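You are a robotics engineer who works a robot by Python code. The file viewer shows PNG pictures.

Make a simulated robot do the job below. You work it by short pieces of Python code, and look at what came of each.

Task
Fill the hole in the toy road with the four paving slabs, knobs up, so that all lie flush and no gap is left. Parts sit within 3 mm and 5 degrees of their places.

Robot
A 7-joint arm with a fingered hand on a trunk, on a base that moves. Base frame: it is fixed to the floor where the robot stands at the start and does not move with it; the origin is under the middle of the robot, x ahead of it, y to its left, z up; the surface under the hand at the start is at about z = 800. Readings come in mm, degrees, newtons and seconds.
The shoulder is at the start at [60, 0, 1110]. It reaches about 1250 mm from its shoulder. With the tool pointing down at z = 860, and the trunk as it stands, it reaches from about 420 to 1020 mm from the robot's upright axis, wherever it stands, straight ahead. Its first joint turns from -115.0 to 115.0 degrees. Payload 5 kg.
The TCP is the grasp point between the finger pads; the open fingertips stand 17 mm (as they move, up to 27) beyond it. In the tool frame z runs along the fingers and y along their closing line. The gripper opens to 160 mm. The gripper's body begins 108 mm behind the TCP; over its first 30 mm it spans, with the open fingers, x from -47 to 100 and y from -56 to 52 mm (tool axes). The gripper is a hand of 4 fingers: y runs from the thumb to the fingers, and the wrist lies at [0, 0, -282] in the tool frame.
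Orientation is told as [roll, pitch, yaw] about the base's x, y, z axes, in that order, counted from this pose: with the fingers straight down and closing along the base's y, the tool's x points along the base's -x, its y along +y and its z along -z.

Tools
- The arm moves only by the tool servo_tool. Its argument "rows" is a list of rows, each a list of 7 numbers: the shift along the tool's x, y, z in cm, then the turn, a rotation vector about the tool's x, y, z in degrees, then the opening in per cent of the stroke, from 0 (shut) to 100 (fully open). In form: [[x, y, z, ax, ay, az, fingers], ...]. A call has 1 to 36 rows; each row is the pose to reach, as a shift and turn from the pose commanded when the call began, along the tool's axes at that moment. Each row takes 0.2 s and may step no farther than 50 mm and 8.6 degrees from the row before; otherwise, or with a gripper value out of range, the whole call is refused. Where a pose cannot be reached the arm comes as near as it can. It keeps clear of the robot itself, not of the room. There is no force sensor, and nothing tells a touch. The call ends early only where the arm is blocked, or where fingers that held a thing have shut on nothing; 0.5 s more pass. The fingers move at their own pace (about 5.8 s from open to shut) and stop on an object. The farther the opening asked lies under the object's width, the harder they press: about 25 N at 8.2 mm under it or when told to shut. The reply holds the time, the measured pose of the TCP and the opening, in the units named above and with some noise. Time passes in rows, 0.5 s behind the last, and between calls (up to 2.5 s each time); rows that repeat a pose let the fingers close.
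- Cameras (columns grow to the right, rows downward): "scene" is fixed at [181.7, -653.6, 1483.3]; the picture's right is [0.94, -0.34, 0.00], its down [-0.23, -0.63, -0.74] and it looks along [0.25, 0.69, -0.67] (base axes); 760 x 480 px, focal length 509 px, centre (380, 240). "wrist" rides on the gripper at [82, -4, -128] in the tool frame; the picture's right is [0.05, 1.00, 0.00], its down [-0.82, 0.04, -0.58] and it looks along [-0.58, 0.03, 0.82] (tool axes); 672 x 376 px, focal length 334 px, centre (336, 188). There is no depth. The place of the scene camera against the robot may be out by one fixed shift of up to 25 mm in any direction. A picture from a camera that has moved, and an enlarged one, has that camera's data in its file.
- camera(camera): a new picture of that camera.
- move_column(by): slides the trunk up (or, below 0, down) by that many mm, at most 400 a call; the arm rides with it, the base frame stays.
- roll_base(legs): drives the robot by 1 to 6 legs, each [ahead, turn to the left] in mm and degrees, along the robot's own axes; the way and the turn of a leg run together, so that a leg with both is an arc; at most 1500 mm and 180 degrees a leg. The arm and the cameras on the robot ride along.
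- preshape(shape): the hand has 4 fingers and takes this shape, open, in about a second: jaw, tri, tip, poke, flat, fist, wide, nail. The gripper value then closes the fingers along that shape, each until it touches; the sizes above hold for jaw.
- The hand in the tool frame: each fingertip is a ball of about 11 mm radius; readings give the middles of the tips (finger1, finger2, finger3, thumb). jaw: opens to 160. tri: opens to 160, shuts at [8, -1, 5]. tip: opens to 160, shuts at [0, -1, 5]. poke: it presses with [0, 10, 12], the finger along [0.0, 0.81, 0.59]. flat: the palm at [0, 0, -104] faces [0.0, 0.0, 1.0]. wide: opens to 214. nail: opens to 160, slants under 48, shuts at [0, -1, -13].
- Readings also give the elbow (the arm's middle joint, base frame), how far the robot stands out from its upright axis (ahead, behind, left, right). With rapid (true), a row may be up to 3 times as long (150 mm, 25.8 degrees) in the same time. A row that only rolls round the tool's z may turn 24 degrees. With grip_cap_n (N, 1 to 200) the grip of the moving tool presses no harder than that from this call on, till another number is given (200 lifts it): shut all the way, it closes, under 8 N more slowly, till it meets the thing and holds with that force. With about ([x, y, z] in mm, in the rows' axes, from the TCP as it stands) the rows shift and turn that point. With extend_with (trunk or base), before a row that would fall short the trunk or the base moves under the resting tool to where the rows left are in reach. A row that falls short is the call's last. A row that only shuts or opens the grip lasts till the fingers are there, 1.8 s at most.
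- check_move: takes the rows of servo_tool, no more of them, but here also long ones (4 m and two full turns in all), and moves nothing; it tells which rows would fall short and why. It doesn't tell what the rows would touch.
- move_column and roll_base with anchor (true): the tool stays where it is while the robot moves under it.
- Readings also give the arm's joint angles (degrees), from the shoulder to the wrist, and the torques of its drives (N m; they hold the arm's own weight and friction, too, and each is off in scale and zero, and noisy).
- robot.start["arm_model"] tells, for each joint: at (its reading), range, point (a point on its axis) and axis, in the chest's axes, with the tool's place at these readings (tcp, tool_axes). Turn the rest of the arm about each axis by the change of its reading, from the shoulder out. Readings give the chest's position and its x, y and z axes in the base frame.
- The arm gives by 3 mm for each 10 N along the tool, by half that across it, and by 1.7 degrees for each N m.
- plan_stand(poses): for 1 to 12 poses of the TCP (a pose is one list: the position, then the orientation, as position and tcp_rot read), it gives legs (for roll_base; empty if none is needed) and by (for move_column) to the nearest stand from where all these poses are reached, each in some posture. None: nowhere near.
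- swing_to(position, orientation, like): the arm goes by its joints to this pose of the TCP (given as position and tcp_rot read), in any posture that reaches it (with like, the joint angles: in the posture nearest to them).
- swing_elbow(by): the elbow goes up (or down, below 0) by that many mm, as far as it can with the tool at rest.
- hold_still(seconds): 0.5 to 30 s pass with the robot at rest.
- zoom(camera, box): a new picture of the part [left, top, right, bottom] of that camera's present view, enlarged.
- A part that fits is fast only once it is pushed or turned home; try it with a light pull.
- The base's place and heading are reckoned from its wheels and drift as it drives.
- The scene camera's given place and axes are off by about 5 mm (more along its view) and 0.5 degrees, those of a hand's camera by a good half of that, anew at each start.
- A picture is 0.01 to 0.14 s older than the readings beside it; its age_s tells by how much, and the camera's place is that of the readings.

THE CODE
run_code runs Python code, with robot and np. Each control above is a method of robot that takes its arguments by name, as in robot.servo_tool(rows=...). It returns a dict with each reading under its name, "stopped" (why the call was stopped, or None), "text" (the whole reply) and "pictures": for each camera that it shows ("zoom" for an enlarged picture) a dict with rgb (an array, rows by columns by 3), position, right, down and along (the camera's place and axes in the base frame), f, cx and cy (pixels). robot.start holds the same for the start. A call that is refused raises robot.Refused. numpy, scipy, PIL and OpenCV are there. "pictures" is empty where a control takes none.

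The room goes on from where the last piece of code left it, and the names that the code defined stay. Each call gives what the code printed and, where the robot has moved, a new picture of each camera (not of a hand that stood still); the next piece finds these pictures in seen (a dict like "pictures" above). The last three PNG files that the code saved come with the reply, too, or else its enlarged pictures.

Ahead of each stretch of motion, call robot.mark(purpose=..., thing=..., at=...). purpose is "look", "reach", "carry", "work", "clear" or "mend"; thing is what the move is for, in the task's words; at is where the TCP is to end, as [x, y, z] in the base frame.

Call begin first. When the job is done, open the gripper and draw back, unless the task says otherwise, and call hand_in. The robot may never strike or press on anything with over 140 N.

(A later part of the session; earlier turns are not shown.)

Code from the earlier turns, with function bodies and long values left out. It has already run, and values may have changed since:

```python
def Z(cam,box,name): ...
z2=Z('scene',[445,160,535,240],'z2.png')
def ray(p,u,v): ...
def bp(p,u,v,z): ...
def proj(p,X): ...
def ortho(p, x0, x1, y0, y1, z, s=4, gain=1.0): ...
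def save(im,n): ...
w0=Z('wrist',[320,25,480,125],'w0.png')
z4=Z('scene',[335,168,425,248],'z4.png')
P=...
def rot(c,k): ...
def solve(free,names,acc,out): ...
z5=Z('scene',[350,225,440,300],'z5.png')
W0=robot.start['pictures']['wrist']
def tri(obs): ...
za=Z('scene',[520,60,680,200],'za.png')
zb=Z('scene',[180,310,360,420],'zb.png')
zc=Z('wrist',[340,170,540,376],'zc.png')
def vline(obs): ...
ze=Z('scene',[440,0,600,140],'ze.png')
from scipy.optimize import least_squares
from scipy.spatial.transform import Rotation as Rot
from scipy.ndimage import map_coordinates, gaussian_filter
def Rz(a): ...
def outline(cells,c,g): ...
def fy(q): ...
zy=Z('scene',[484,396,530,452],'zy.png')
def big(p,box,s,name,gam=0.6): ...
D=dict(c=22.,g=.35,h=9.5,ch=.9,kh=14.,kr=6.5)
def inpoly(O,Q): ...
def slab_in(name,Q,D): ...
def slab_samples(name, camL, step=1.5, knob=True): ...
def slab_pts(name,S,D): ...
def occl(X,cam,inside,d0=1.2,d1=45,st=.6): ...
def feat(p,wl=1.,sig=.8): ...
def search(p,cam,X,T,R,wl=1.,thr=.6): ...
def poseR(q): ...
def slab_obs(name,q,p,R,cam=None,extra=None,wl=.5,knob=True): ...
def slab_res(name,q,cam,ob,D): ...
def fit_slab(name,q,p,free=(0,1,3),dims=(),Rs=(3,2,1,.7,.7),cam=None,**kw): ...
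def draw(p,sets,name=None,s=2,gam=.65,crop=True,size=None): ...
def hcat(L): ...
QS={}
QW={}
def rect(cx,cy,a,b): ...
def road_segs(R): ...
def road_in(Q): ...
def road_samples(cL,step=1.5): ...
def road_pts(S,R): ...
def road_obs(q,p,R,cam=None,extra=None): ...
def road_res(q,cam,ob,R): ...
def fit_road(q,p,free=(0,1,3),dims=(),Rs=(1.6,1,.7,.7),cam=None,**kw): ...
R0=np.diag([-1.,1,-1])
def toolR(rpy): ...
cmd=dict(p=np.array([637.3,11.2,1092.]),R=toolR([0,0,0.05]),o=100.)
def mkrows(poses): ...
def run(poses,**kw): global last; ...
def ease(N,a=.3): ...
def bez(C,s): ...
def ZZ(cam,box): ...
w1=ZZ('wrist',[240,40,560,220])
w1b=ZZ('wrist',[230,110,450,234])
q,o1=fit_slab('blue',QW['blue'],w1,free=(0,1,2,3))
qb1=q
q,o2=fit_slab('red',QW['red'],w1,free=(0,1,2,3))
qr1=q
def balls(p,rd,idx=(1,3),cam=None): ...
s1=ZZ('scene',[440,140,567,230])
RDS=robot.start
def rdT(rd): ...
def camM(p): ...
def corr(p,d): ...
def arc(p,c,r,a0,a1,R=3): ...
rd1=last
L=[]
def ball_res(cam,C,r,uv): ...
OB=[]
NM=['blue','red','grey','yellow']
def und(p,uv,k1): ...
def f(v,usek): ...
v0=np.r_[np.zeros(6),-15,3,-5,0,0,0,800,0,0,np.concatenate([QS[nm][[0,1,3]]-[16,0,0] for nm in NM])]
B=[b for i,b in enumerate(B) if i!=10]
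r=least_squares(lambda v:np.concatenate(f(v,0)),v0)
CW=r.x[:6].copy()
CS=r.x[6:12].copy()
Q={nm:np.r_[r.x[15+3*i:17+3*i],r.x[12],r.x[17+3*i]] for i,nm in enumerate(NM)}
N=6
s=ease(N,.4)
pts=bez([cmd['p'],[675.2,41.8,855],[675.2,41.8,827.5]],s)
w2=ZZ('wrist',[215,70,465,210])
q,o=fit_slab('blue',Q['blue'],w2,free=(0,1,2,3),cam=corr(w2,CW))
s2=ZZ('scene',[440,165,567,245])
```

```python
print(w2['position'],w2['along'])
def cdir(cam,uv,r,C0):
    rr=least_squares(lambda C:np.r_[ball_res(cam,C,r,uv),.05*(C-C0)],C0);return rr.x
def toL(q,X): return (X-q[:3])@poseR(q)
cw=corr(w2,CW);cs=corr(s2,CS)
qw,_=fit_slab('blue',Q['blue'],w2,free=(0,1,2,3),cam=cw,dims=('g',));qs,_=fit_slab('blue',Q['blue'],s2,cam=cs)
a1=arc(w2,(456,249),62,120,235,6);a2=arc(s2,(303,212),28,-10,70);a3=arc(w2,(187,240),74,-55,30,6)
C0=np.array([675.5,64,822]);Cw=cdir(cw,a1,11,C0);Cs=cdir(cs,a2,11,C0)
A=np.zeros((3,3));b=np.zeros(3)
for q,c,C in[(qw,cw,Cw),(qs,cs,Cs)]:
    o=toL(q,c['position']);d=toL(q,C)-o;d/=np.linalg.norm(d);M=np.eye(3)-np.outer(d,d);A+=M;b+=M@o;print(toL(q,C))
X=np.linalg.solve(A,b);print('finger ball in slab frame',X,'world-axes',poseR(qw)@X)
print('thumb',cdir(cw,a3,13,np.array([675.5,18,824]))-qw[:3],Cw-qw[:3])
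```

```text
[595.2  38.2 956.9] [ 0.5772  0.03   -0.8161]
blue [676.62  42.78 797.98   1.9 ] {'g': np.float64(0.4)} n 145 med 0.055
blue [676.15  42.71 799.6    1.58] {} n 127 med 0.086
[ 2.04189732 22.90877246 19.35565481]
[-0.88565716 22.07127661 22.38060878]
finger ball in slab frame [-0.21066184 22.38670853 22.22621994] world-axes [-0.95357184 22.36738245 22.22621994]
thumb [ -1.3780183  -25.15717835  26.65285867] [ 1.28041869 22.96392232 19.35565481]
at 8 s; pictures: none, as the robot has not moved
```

```python
pg=np.array([675.8,42.0,826.7]);Rg=toolR([0,0,.05])
run([(pg,Rg,12),(pg,Rg,0)],grip_cap_n=12)
CAMT=np.array([81.3,-4.2,-128.7]);CAMR=toolR([0,0,.05]).T@camM(w2)
def tcp_of(p):
    R=camM(p)@CAMR.T;return p['position']-R@CAMT,R
def hand_mask(p,cam,w=13):
    t,R=tcp_of(p);h=w/2
    caps=[([0,h+11,6],[0,h+31,-10],13),([-13,h+31,-10],[13,h+31,-10],13),([0,h+31,-10],[0,h+53,-38],14),([-14,h+53,-38],[14,h+53,-38],15),([0,h+53,-38],[0,40,-100],16),
          ([0,-h-13,4],[0,-h-32,-10],15.5),([-15,-h-32,-10],[15,-h-32,-10],15),([0,-h-32,-10],[0,-h-56,-40],16),([-16,-h-56,-40],[16,-h-56,-40],18),([0,-h-56,-40],[0,-35,-100],18),([30,124,-15],[30,40,-100],20),([-30,124,-15],[-30,40,-100],20)]
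    def inside(Xw):
        X=(Xw-t)@R;m=np.zeros(X.shape[:-1],bool)
        for a,b,r in caps:
            a=np.array(a,float);d=np.array(b)-a;s=np.clip((X-a)@d/(d@d),0,1);m|=np.linalg.norm(X-a-s[...,None]*d,axis=-1)<r
        return m
    return lambda Xw: occl(Xw,cam['position'],inside,2,260,3)
def held(nm,q,box=(215,70,465,230),free=(0,1,2,3,4,5),**kw):
    p=ZZ('wrist',box);c=corr(p,CW);q,o=fit_slab(nm,np.r_[q,0,0][:6],p,free=free,cam=c,extra=hand_mask(p,c),**kw)
    t,R=tcp_of(p);print(' tcp',t.round(2),'slab in tool',((q[:3]-t)@R).round(2));return p,q,o
w3,q,o=held('blue',Q['blue']);draw(w3,[o],'a.png',crop=False);qh=q
```

```text
cmd [675.8  42.  826.7] [0.   0.   0.05]
{'stopped': None, 'clock': 8.6, 'position': [676.4, 42.1, 827.5], 'tcp_rot': [0.0, 0.0, 0.1], 'grip_width': 18.1, 'fingertips': [[29.5, 108.4, -3.2], [-0.1, 13.2, 3.2], [-29.6, 108.6, -3.1], [-0.2, -18.3, 2.3]], 'joint angles': [9.6, 38.9, 17.1, 110.7, -19.6, 33.3, -69.5], 'joint torques': [-1.22, -35.86, 6.02, -8.43, 0.01, -0.08, 0.25], 'elbow': [403.3, -43.2, 1473.0]}
blue [676.81  41.5  798.65   1.74   0.     0.12] {} n 118 med 0.08
 tcp [677.01  42.75 826.93] slab in tool [ 0.15 -1.29 28.27]
at 9 s; pictures: scene, wrist, a.png
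```

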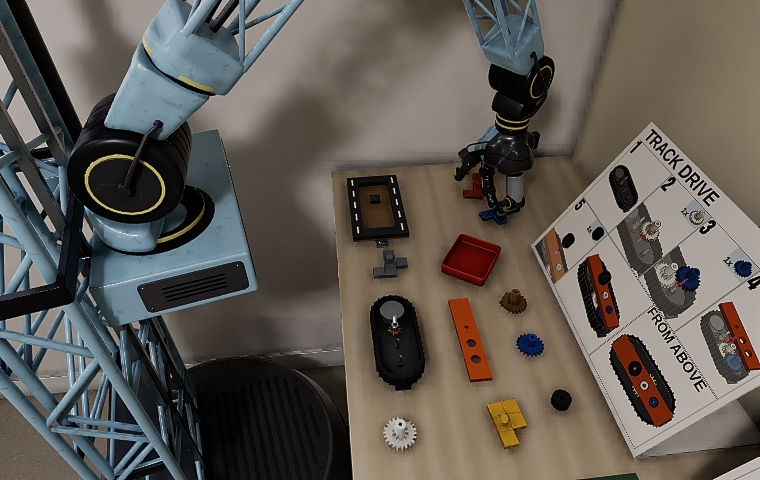

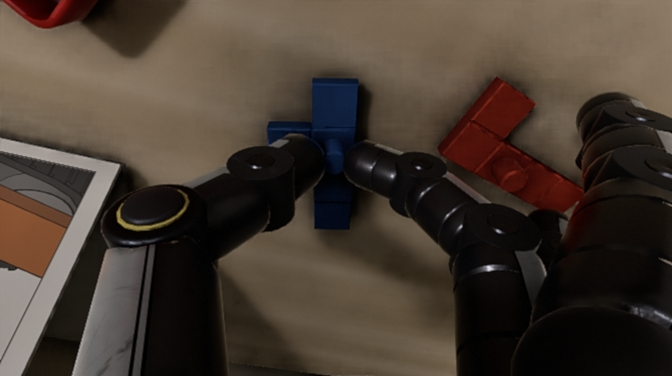

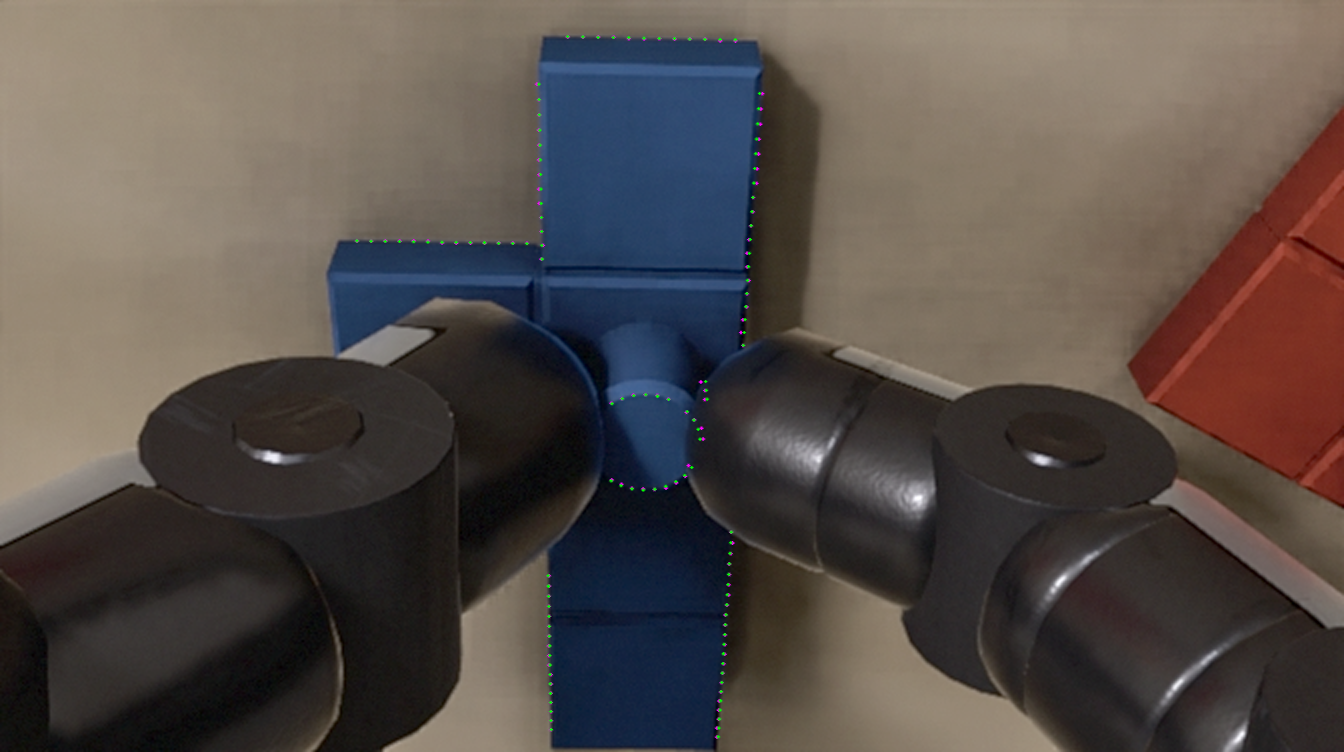

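```python
w3,q,o=held('blue',qh);draw(w3,[o],'a.png',crop=False)
s3=ZZ('scene',[440,165,567,245]);draw(s3,[],'b.png',crop=False)
r=robot.camera(camera='wrist');print(r['text']);print(last['text'])
w3b=ZZ('wrist',[280,120,392,183]);draw(w3b,[],'c.png',crop=False,gam=.5);
```

```text
blue [676.84  41.52 798.65   1.75   0.22   0.07] {} n 116 med 0.077
 tcp [677.01  42.75 826.93] slab in tool [ 0.11 -1.28 28.27]
taken
clock: 8.6
position: [676.4, 42.1, 827.5]
tcp_rot: [0.0, 0.0, 0.1]
grip_width: 18.1
shape: tip
fingertips: [[29.5, 108.4, -3.2], [-0.1, 13.2, 3.2], [-29.6, 108.6, -3.1], [-0.2, -18.3, 2.3]]
joint angles: [9.6, 38.9, 17.1, 110.7, -19.6, 33.3, -69.5]
joint torques: [-1.22, -35.86, 6.02, -8.43, 0.01, -0.08, 0.25]
elbow: [403.3, -43.2, 1473.0]
joints allow a turn about the tool's z of: [310.0, -140.0]
trunk travel left (down, up): [-465.0, 525.0]
robot x, y, heading: [3.8, -0.3, 0.2]
stands out: [743.0, 310.0, 350.0, 350.0]
chest position: [0.1, -0.9, 1110.0]
chest axes: [[1.0, 0.0, -0.0001], [0.0, 1.0, 0.0], [0.0001, 0.0, 1.0]]
at 9 s; pictures: a.png, b.png, c.png
```

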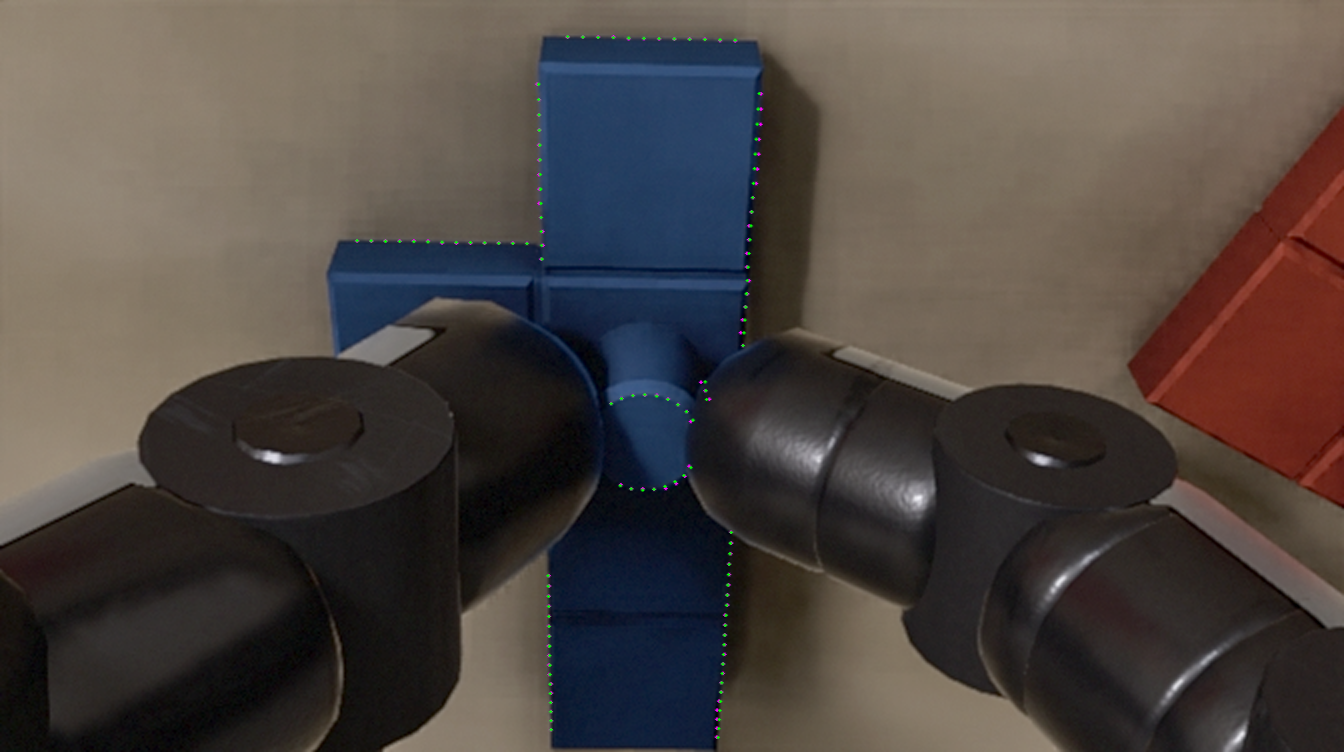

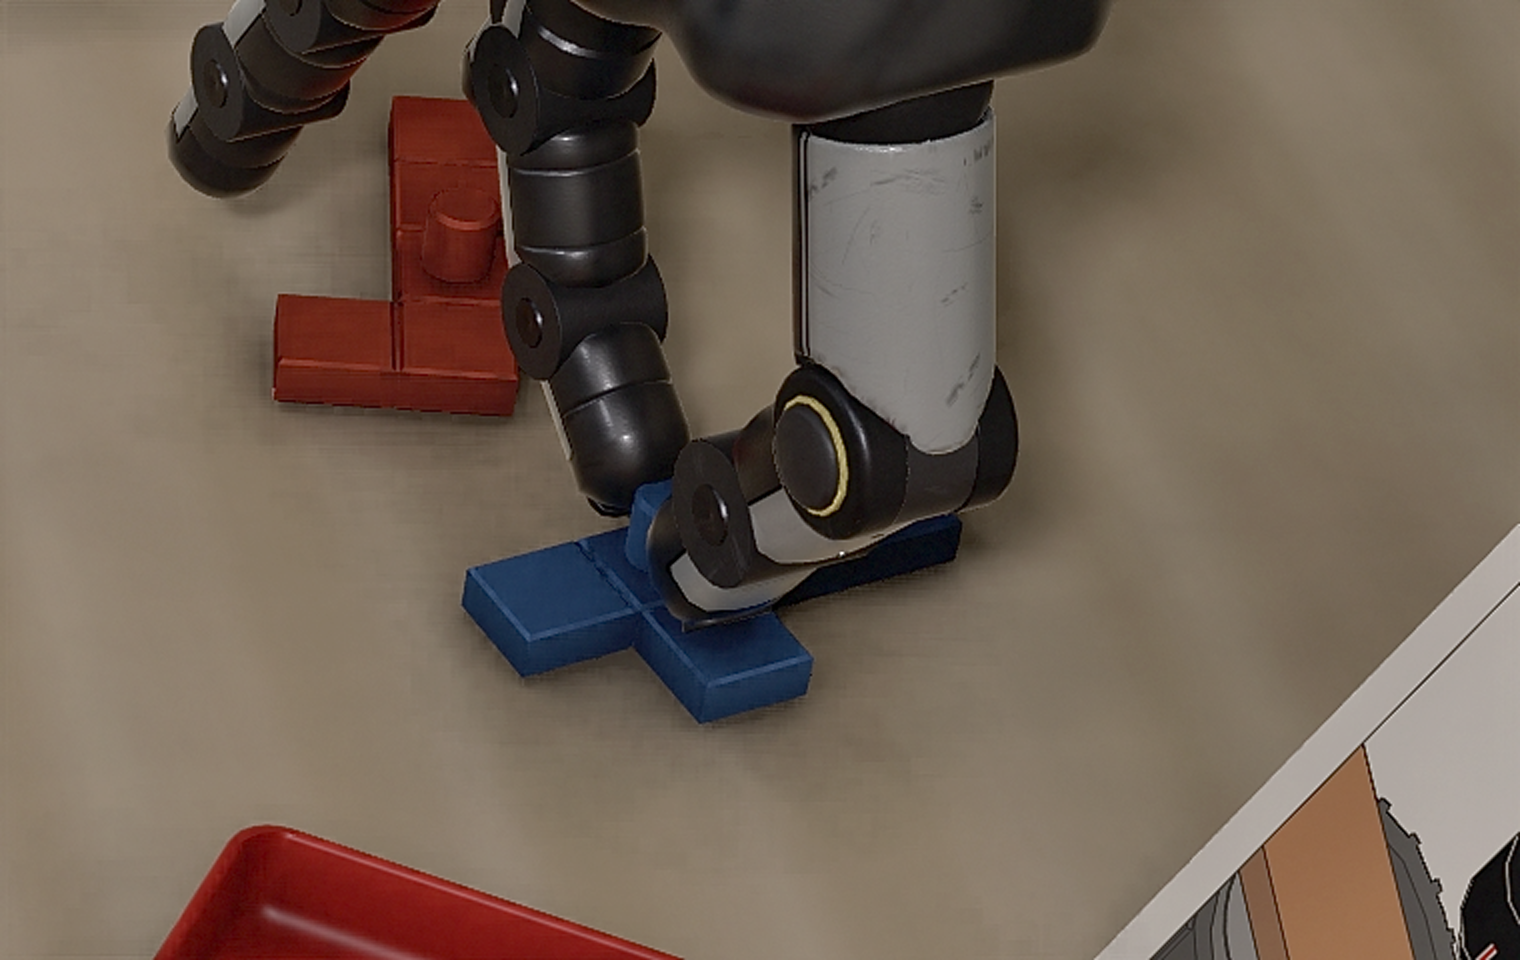

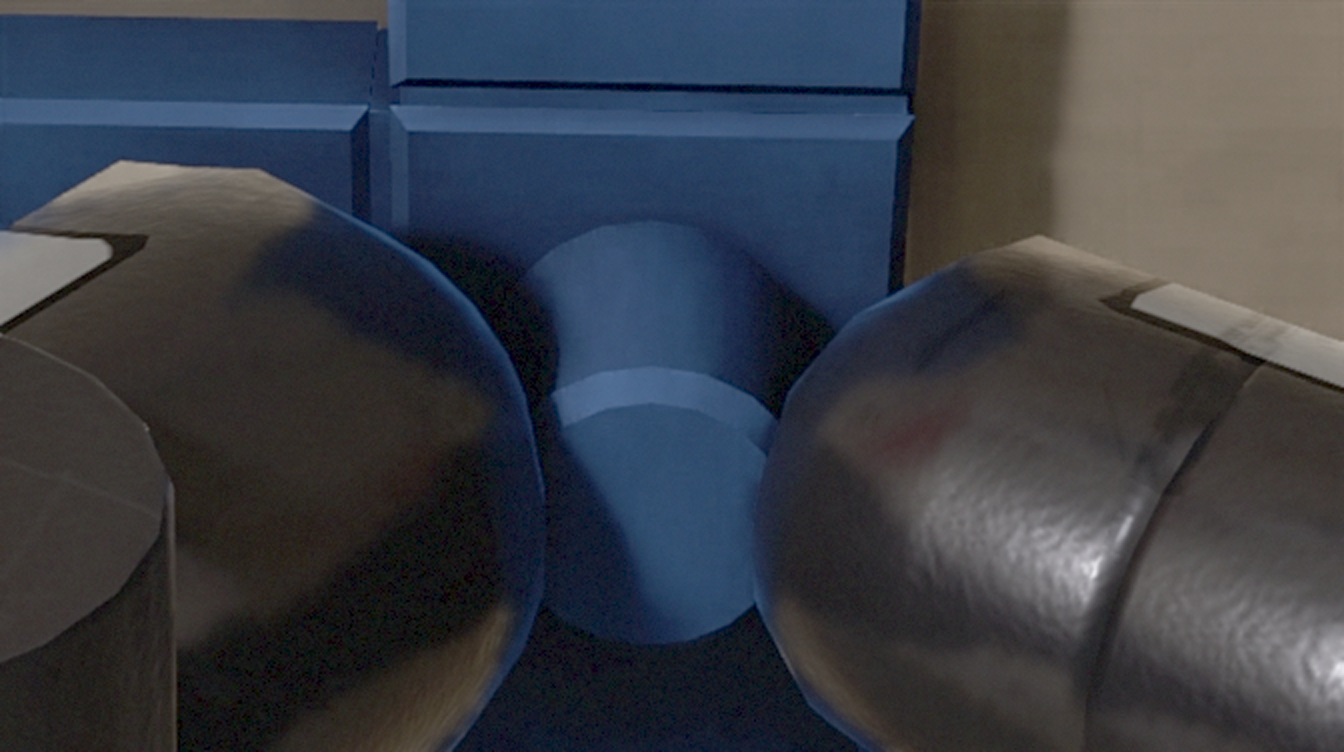

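```python
cz=corr(z4,CS);Q['road'],_=fit_road(QS['road']-[14,-1,0,0],z4,cam=cz,Rs=(3,1.6,1,.7))
SOL=dict(red=(180,(-22,44)),blue=(-90,(22,44)),grey=(90,(0,-22)),yellow=(90,(0,-66)))
def target(nm,qr): a,(x,y)=SOL[nm];return np.r_[qr[:3]+Rz(qr[3])@[x,y,-10],qr[3]+a]
T=target('blue',Q['road']);print(T)
robot.mark(purpose='carry',thing='blue paving slab',at=[round(T[0]),round(T[1]),831])
run([(pg+[0,0,dz],Rg,0) for dz in(1.5,5,10,15)])
w4,q,o=held('blue',qh+[0,0,15,0,0,0]);draw(w4,[o],'a.png',crop=False)
s4=ZZ('scene',[440,165,567,245]);draw(s4,[],'b.png',crop=False);
```

```text
road [450.1  145.34 814.   -13.26] {} n 735 med 0.184
[ 481.60730399  183.120533    804.         -103.26196818]
cmd [675.8  42.  841.7] [0.   0.   0.05]
{'stopped': None, 'clock': 9.8, 'position': [676.8, 42.7, 840.9], 'tcp_rot': [0.0, 0.0, 0.1], 'grip_width': 14.2, 'fingertips': [[29.6, 94.1, 4.7], [-0.5, 13.5, 3.7], [-29.5, 94.0, 5.0], [-0.1, -16.9, 3.5]], 'joint angles': [10.0, 37.7, 17.7, 110.6, -19.1, 34.6, -69.9], 'joint torques': [-1.04, -35.22, 6.0, -9.08, -0.02, 0.01, 0.25], 'elbow': [397.1, -46.2, 1481.9]}
blue [676.14  42.57 812.48   1.62  -0.1    0.76] {} n 127 med 0.05
 tcp [676.66  43.79 841.81] slab in tool [ 0.49 -1.22 29.33]
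at 10 s; pictures: scene, wrist, a.png, b.png
```

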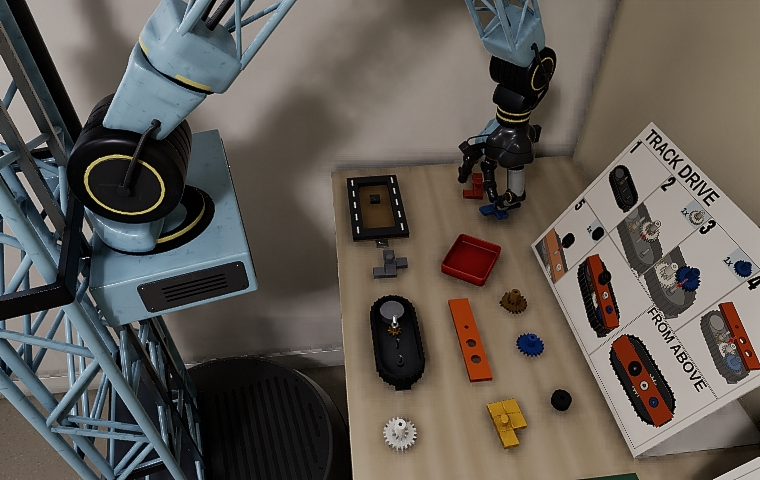

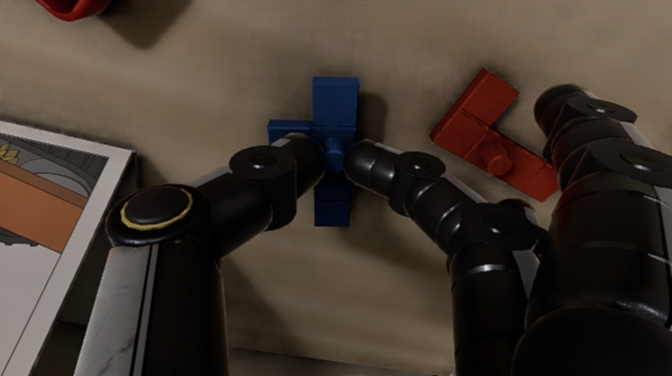

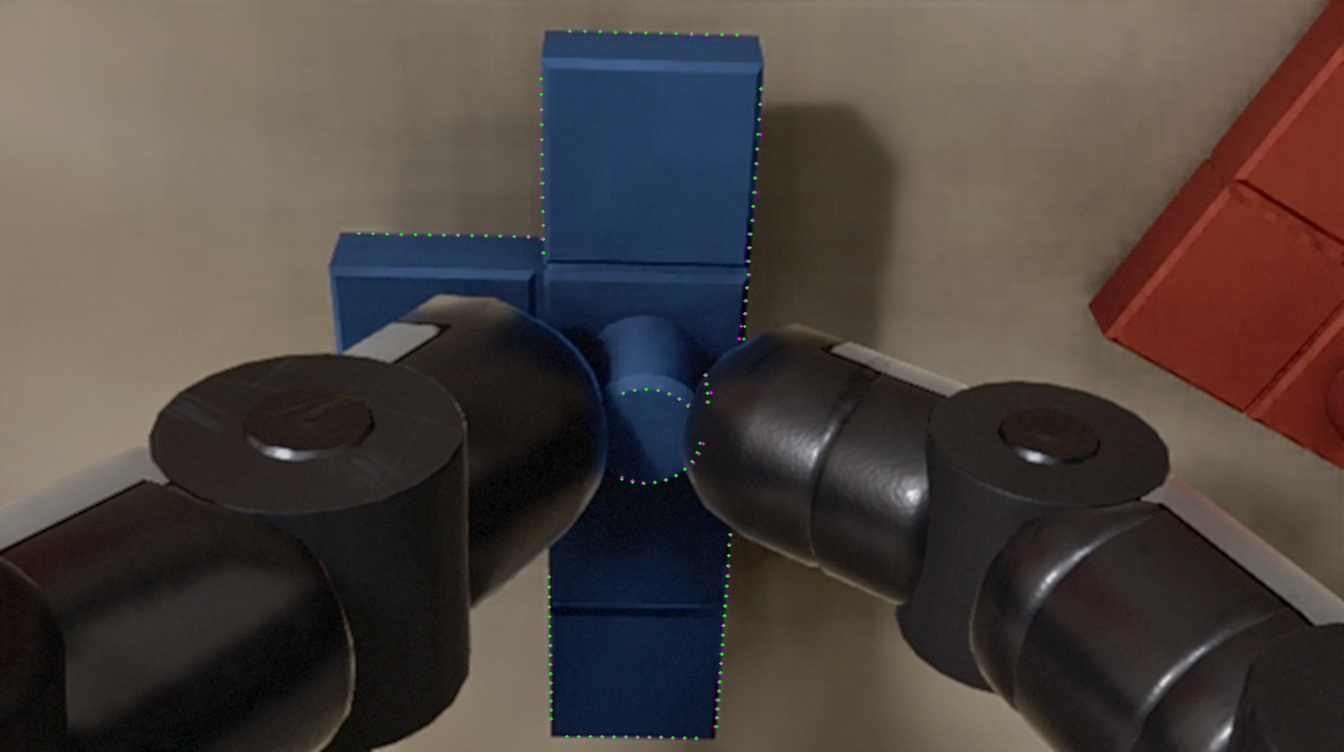

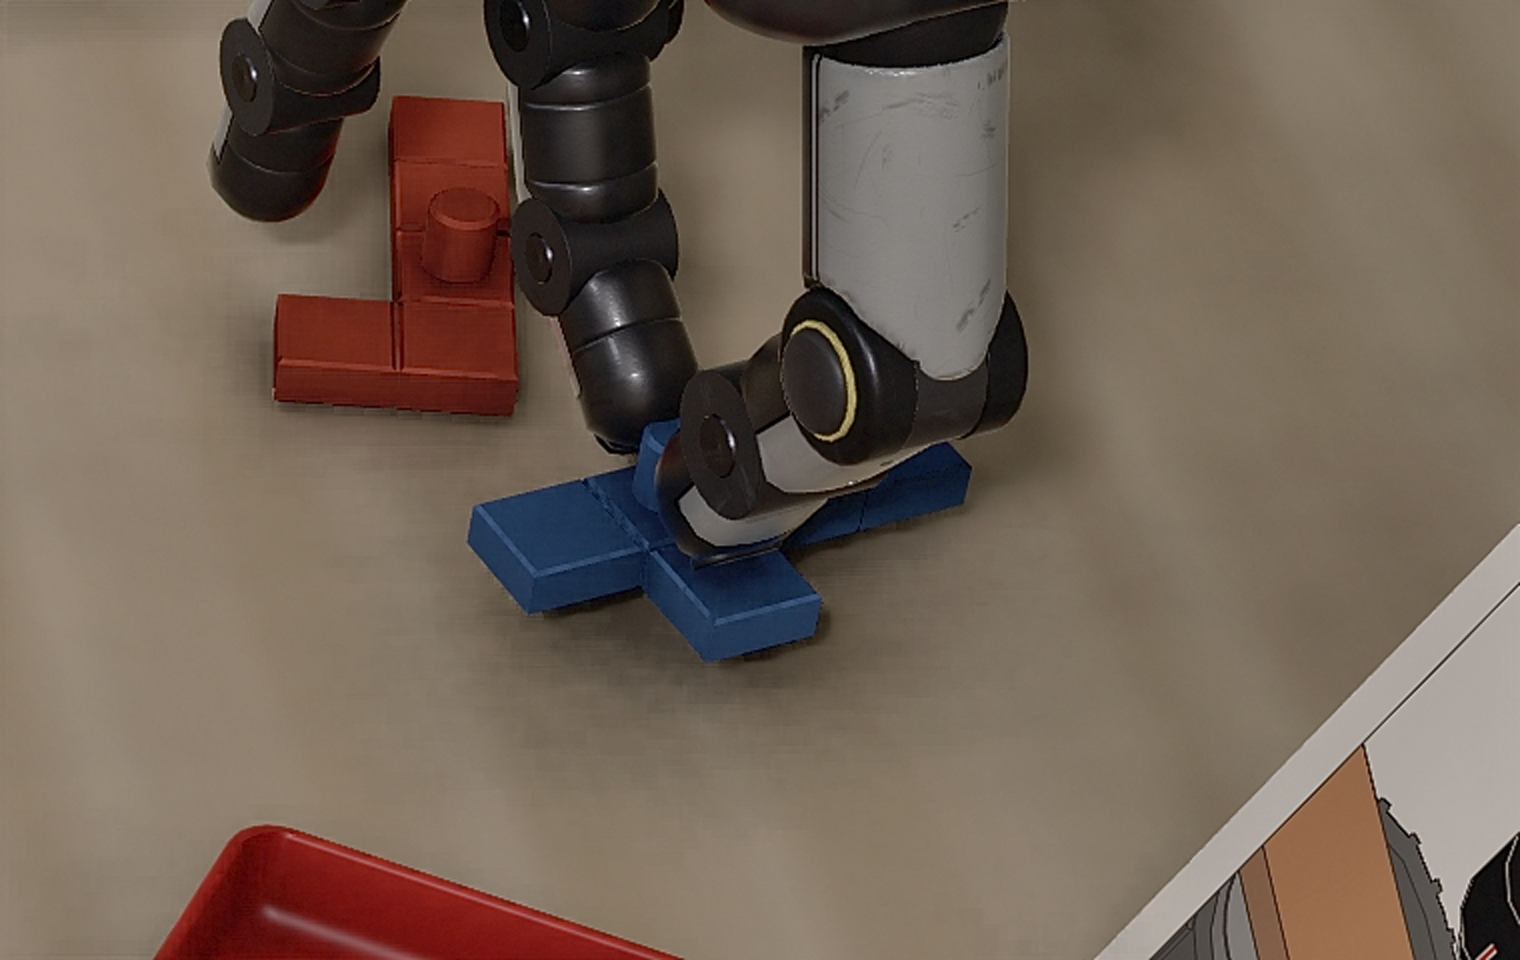

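```python
n=Rz(-13.3)@[0,1,0]
X=vline([(corr(za,CS),288,330),(corr(za,CS),388,0),(corr(zc,CW),308,130),(corr(zc,CW),381,370)]);wall=X@n[:2];print('wall',wall,'target n',T[:3]@n,'skirt',bp(corr(zb,CS),693,239,0)@n)
assert wall-T[:3]@n>120
yaw=T[3]-1.6;pe=np.r_[T[:2],851]-toolR([0,0,yaw])@[0.4,-1.2,0]-[.8,.8,0]
N=17;s=ease(N,.25);p0=cmd['p'];pts=bez([p0,p0+[0,0,45],pe+[0,0,35],pe],ease(N,.4))
poses=[(pts[i],toolR([0,0,yaw*s[i]]),0) for i in range(N)]
print(robot.check_move(rows=np.round(mkrows(poses),4).tolist())['text'])
run(poses,grip_cap_n=8)
def predict(qrel):
    return np.r_[cmd['p']+[.8,.8,0]+cmd['R']@qrel[:3],Rot.from_matrix(cmd['R']@R0).as_euler('xyz',degrees=True)[2]+qrel[3]]
w5,q5,o=held('blue',predict([.4,-1.2,29.3,1.6]),box=(150,20,500,290))
c=corr(w5,CW);qr5,o2=fit_road(Q['road'],w5,free=(0,1,2,3),cam=c,Rs=(4,3,1.6,1,.7),extra=hand_mask(w5,c))
draw(w5,[o,o2],'a.png',crop=False)
s5=ZZ('scene',[320,160,447,240]);draw(s5,[],'b.png',crop=False);
```

```text
wall 418.4437070496132 target n 289.0026675928705 skirt 406.46865860644294
every row is in reach
fingertips at the last pose, as now bent (base frame): [[581.0, 187.0, 846.0], [495.0, 179.0, 847.0], [566.0, 129.0, 846.0], [466.0, 186.0, 848.0]]
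cmd [481.86 181.63 851.  ] [   0.      0.   -104.86]
{'stopped': 'stopped in row 17: the held thing left the tool; the commanded pose is now the measured one', 'clock': 13.8, 'position': [483.5, 183.0, 851.5], 'tcp_rot': [-0.3, 0.2, -104.8], 'grip_width': 0.1, 'fingertips': [[30.6, 123.6, -13.1], [0.2, 10.4, 6.1], [-30.4, 123.2, -13.3], [-0.6, -12.9, 3.8]], 'joint angles': [-29.1, 25.0, -6.7, 133.3, 8.0, 22.2, 30.5], 'joint torques': [-1.63, -26.84, 1.76, -6.82, -0.2, -0.23, 0.25], 'elbow': [281.0, 116.3, 1540.1]}
blue [ 481.53  187.63  819.85 -102.34   14.98    9.25] {} n 62 med 0.137
 tcp [482.73 183.18 850.61] slab in tool [ 3.93 -2.21 30.78]
road [450.67 148.01 811.85 -13.32] {} n 358 med 0.199
at 14 s; pictures: scene, wrist, a.png, b.png
```

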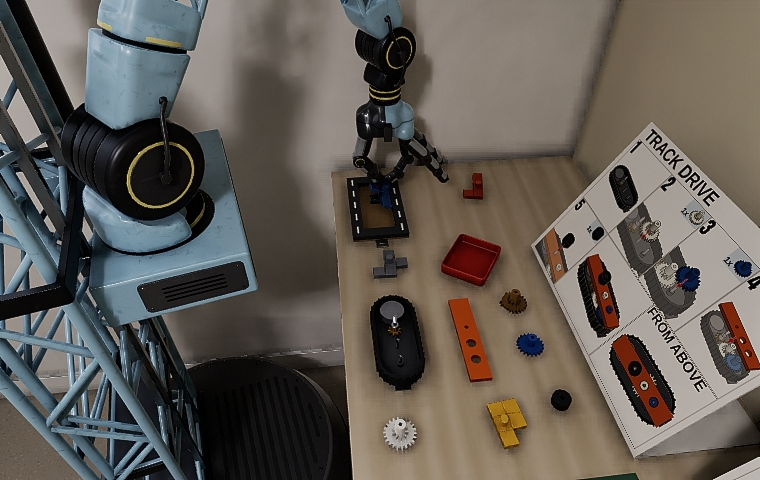

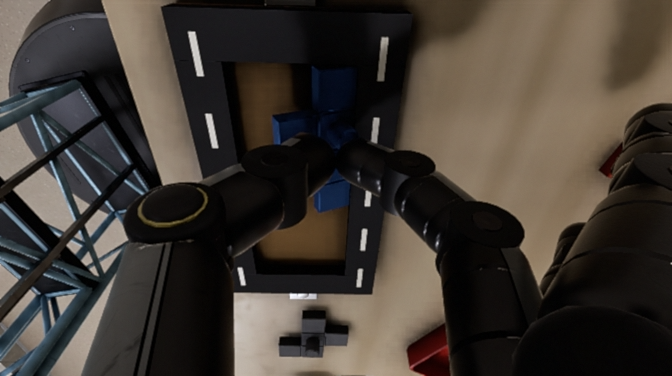

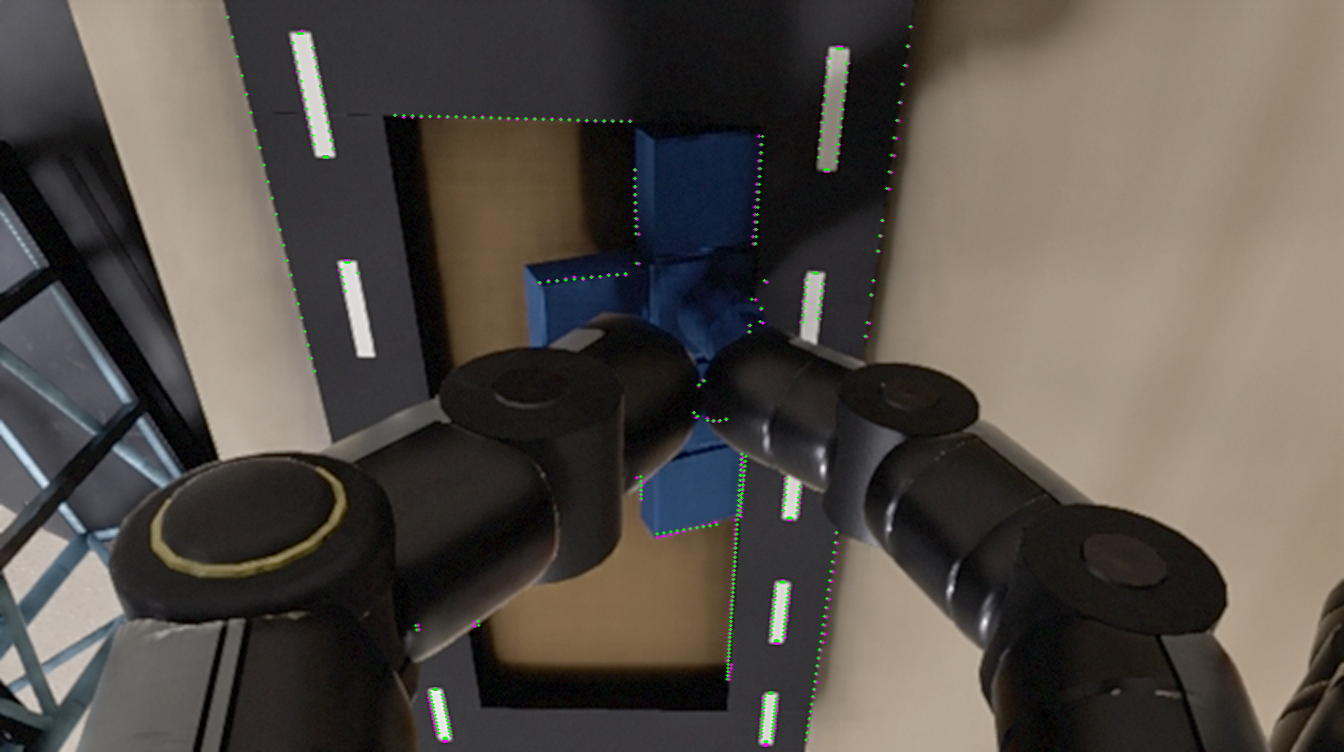

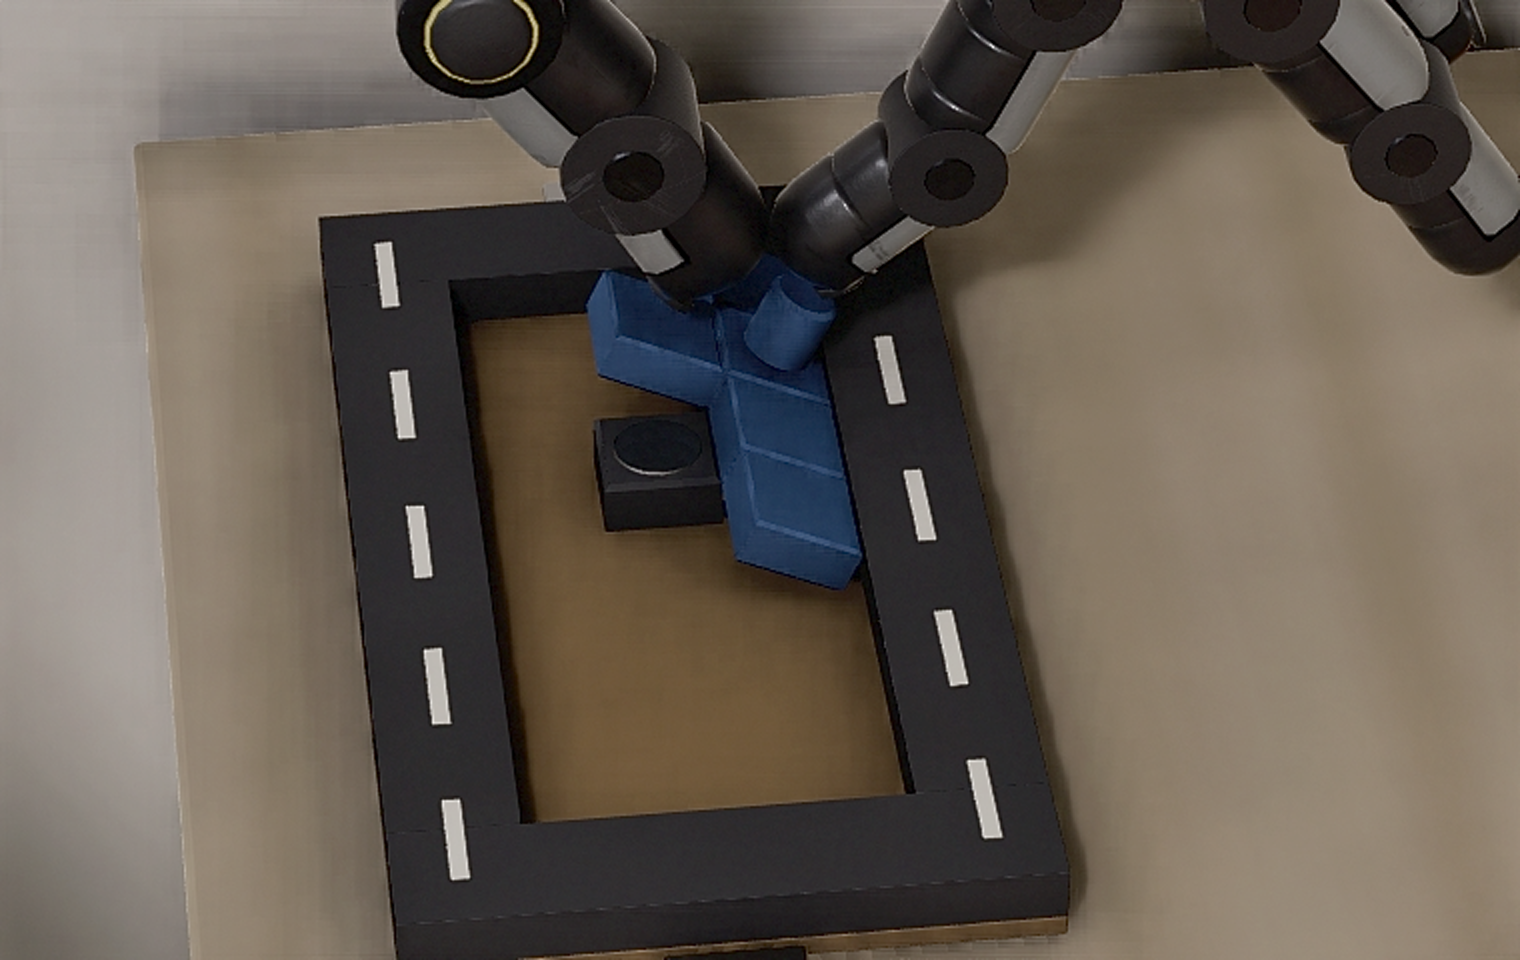

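```python
print(last['text'])
cs=corr(s5,CS);cw=corr(w5,CW)
qrs,_=fit_road(Q['road'],s5,cam=cs,free=(0,1,2,3),extra=hand_mask(w5,cs,0))
O=outline(P['blue'],22,.5)
# blue frame: +x toward the near end, bump at -y
pts=np.array([[*O[6],9.3],[*O[5],9.3],[*O[5],.7],[*O[6],.7],[*O[3],9.3],[*O[3],.7],[*O[2],9.3],[*O[2],.7],[*O[4],9.3]])
uv=np.array([(861,555),(756,523),(736,559),(842,589),(616,335),(598,374),(606,269),(586,306),(724,372)])/2
r=least_squares(lambda q:(proj(cs,pts@poseR(q).T+q[:3])-uv).ravel(),[481,185,810,-103,0,20]);print(r.x,r.fun.round(1))
def road_mask(qr,cam): return lambda Xw: occl(toL(qr,Xw),toL(qr,cam['position']),road_in,.5,25)
hm=hand_mask(w5,cs,0);rm=road_mask(qrs,cs)
qs,o=fit_slab('blue',r.x,s5,free=range(6),cam=cs,Rs=(1.5,1,.7),extra=lambda X:hm(X)|rm(X))
def rel(qr,q):
    R=poseR(qr).T@poseR(q);return toL(qr,q[:3]),R
t,R=rel(qrs,qs);print(t,Rot.from_matrix(R@Rz(90)).as_rotvec(degrees=True))
for z in(0,10): print((np.c_[O,np.full(len(O),z)]@R.T+t).round(1))
print('knob top',R@[0,0,24]+t)
draw(s5,[o],'a.png',s=4)
w5b=ZZ('wrist',[250,50,410,140]);draw(w5b,[],'b.png',crop=False,gam=.45);
```

```text
clock: 13.8
position: [483.5, 183.0, 851.5]
tcp_rot: [-0.3, 0.2, -104.8]
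grip_width: 0.1
shape: tip
fingertips: [[30.6, 123.6, -13.1], [0.2, 10.4, 6.1], [-30.4, 123.2, -13.3], [-0.6, -12.9, 3.8]]
joint angles: [-29.1, 25.0, -6.7, 133.3, 8.0, 22.2, 30.5]
joint torques: [-1.63, -26.84, 1.76, -6.82, -0.2, -0.23, 0.25]
elbow: [281.0, 116.3, 1540.1]
joints allow a turn about the tool's z of: [200.0, -270.0]
trunk travel left (down, up): [-465.0, 525.0]
robot x, y, heading: [3.8, -0.3, 0.2]
stands out: [627.0, 310.0, 350.0, 350.0]
chest position: [0.1, -0.6, 1110.0]
chest axes: [[1.0, 0.0, -0.0001], [0.0, 1.0, -0.0003], [0.0001, 0.0003, 1.0]]
stopped in row 17: the held thing left the tool; the commanded pose is now the measured one
road [451.3  148.81 811.14 -13.34] {} n 630 med 0.089
[ 482.45665717  194.02113831  800.21066144 -102.84903022    6.08325877   24.76860124] [ 0.4 -0.3  0.1 -0.3 -0.4 -0.3 -0.6  0.4  0.5  1.4 -0.4 -0.1 -0.6 -0.  -0.3 -0.7  1.2 -0.1]
blue [ 479.64  185.28  806.68 -103.41    5.66   24.36] {} n 132 med 0.031
[19.16618167 42.02019772 -4.46090054] [-0.13272074 25.01189791 -0.06922111]
[[  9.7  74.5  -0.1]
 [  9.7  52.5  -0. ]
 [-10.3  52.6   9.3]
 [-10.3  31.6   9.3]
 [  9.6  31.5   0. ]
 [  9.6 -12.5   0.1]
 [ 28.6 -12.5  -8.8]
 [ 28.7  74.5  -9. ]]
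[[ 13.9  74.6   9. ]
 [ 13.9  52.6   9. ]
 [ -6.1  52.6  18.3]
 [ -6.1  31.6  18.4]
 [ 13.9  31.6   9.1]
 [ 13.8 -12.4   9.2]
 [ 32.9 -12.5   0.3]
 [ 32.9  74.5   0.1]]
knob top [29.31355794 42.06781369 17.28831755]
at 14 s; pictures: a.png, b.png
```

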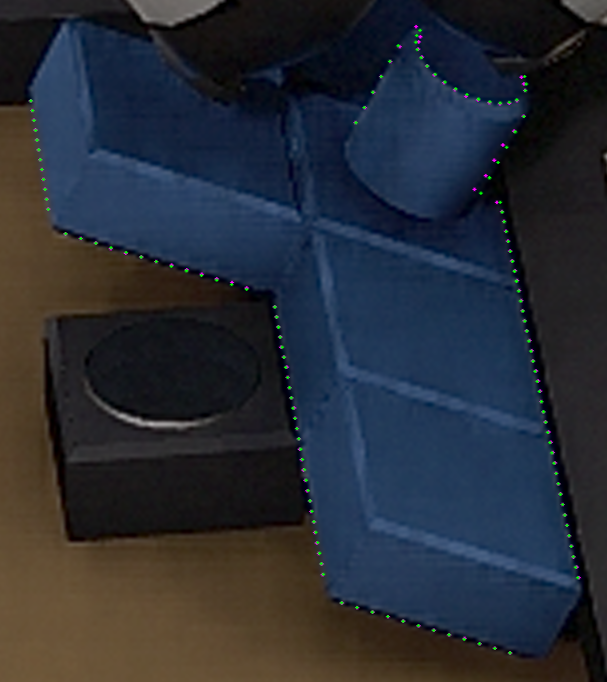

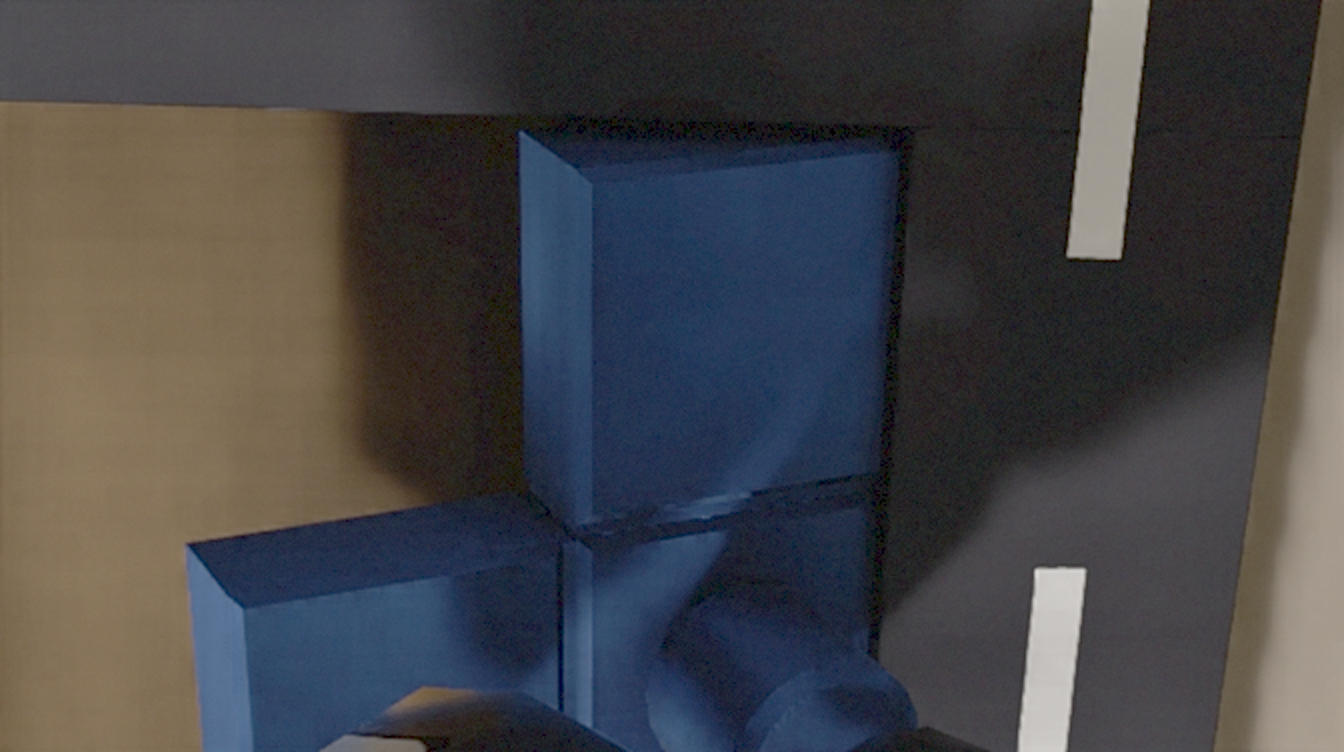

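```python
D.update(ch=0.,h=8.5,g=.6)
L=[]
for p,C,nm,q,ex in[(w1,CW,'blue',Q['blue'],0),(w1,CW,'red',Q['red'],0),(w2,CW,'blue',Q['blue'],24),(zy,CS,'yellow',Q['yellow'],0),(z2,CS,'blue',Q['blue'],0),(z2,CS,'red',Q['red'],0),(z5,CS,'grey',Q['grey'],0)]:
    c=corr(p,C);q,o=fit_slab(nm,q,p,free=(0,1,2,3),cam=c,dims=('g','h'),knob=False,Rs=(1.4,1,.7,.7),extra=hand_mask(p,c,ex) if ex else None);L.append(draw(p,[o]))
q,o=fit_slab('blue',qs,s5,free=range(6),cam=cs,Rs=(1.4,1,.7),dims=('g','h'),knob=False,extra=lambda X:hm(X)|rm(X))
save(hcat([L[1],L[2],L[4]]),'a.png')
big(w1,[370,20,660,300],4,'b.png')
big(w2,[130,0,420,300],4,'c.png',.5)
```

```text
blue [676.21  42.86 800.73   1.82] {'g': np.float64(0.4), 'h': np.float64(7.66)} n 158 med 0.065
red [682.68 129.44 800.97 -26.52] {'g': np.float64(0.7), 'h': np.float64(8.67)} n 158 med 0.017
numpy/_core/fromnumeric.py:3860: RuntimeWarning: Mean of empty slice.
  return _methods._mean(a, axis=axis, dtype=dtype,
numpy/_core/_methods.py:144: RuntimeWarning: invalid value encountered in scalar divide
  ret = ret.dtype.type(ret / rcount)
blue [662.14  36.47 799.22   1.83] {'g': np.float64(15.01), 'h': np.float64(213.52)} n 0 med nan
Traceback (most recent call last):
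  File "code20", line 5, in <module>
    c=corr(p,C);q,o=fit_slab(nm,q,p,free=(0,1,2,3),cam=c,dims=('g','h'),knob=False,Rs=(1.4,1,.7,.7),extra=hand_mask(p,c,ex) if ex else None);L.append(draw(p,[o]))
                                                                                                                                                      ~~~~^^^^^^^
  File "code8", line 87, in draw
    A=np.vstack([a for a,b in sets])*s;lo=np.maximum(A.min(0)-30,0).astype(int);hi=(A.max(0)+30).astype(int);im=im[lo[1]:hi[1],lo[0]:hi[0]]
                                                     ~~~~~^^^
ValueError: zero-size array to reduction operation minimum which has no identity
at 14 s; pictures: none, as the robot has not moved
```

```python
D.update(c=22.,ch=0.,h=8.5,g=.6,kh=14.,kr=6.5)
L=[]
for p,C,nm,q in[(zy,CS,'yellow',Q['yellow']),(z2,CS,'blue',Q['blue']),(z2,CS,'red',Q['red']),(z5,CS,'grey',Q['grey'])]:
    c=corr(p,C);q,o=fit_slab(nm,q,p,free=(0,1,2,3),cam=c,dims=('g','h'),knob=False,Rs=(1.4,1,.7,.7));L.append(draw(p,[o]))
q,o=fit_slab('blue',qs,s5,free=range(6),cam=cs,Rs=(1.4,1,.7),dims=('g','h'),knob=False,extra=lambda X:hm(X)|rm(X))
big(w1,[370,20,660,300],4,'b.png')
big(w2,[130,0,420,300],4,'c.png',.5)
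big(s5,[270,50,520,300],5,'a.png',.5)
```

```text
yellow [ 455.65 -375.6   798.86   -6.87] {'g': np.float64(0.44), 'h': np.float64(7.87)} n 132 med 0.02
blue [676.85  43.88 799.49   1.91] {'g': np.float64(0.53), 'h': np.float64(8.27)} n 145 med 0.004
red [683.18 129.83 800.02 -26.47] {'g': np.float64(0.57), 'h': np.float64(8.66)} n 155 med 0.092
grey [418.55 -22.28 799.62 -15.06] {'g': np.float64(0.56), 'h': np.float64(8.35)} n 150 med 0.043
blue [ 143.59 -641.41 1504.84 -122.74  -42.6    38.03] {'g': np.float64(44.0), 'h': np.float64(116.04)} n 0 med nan
at 14 s; pictures: b.png, c.png, a.png
```

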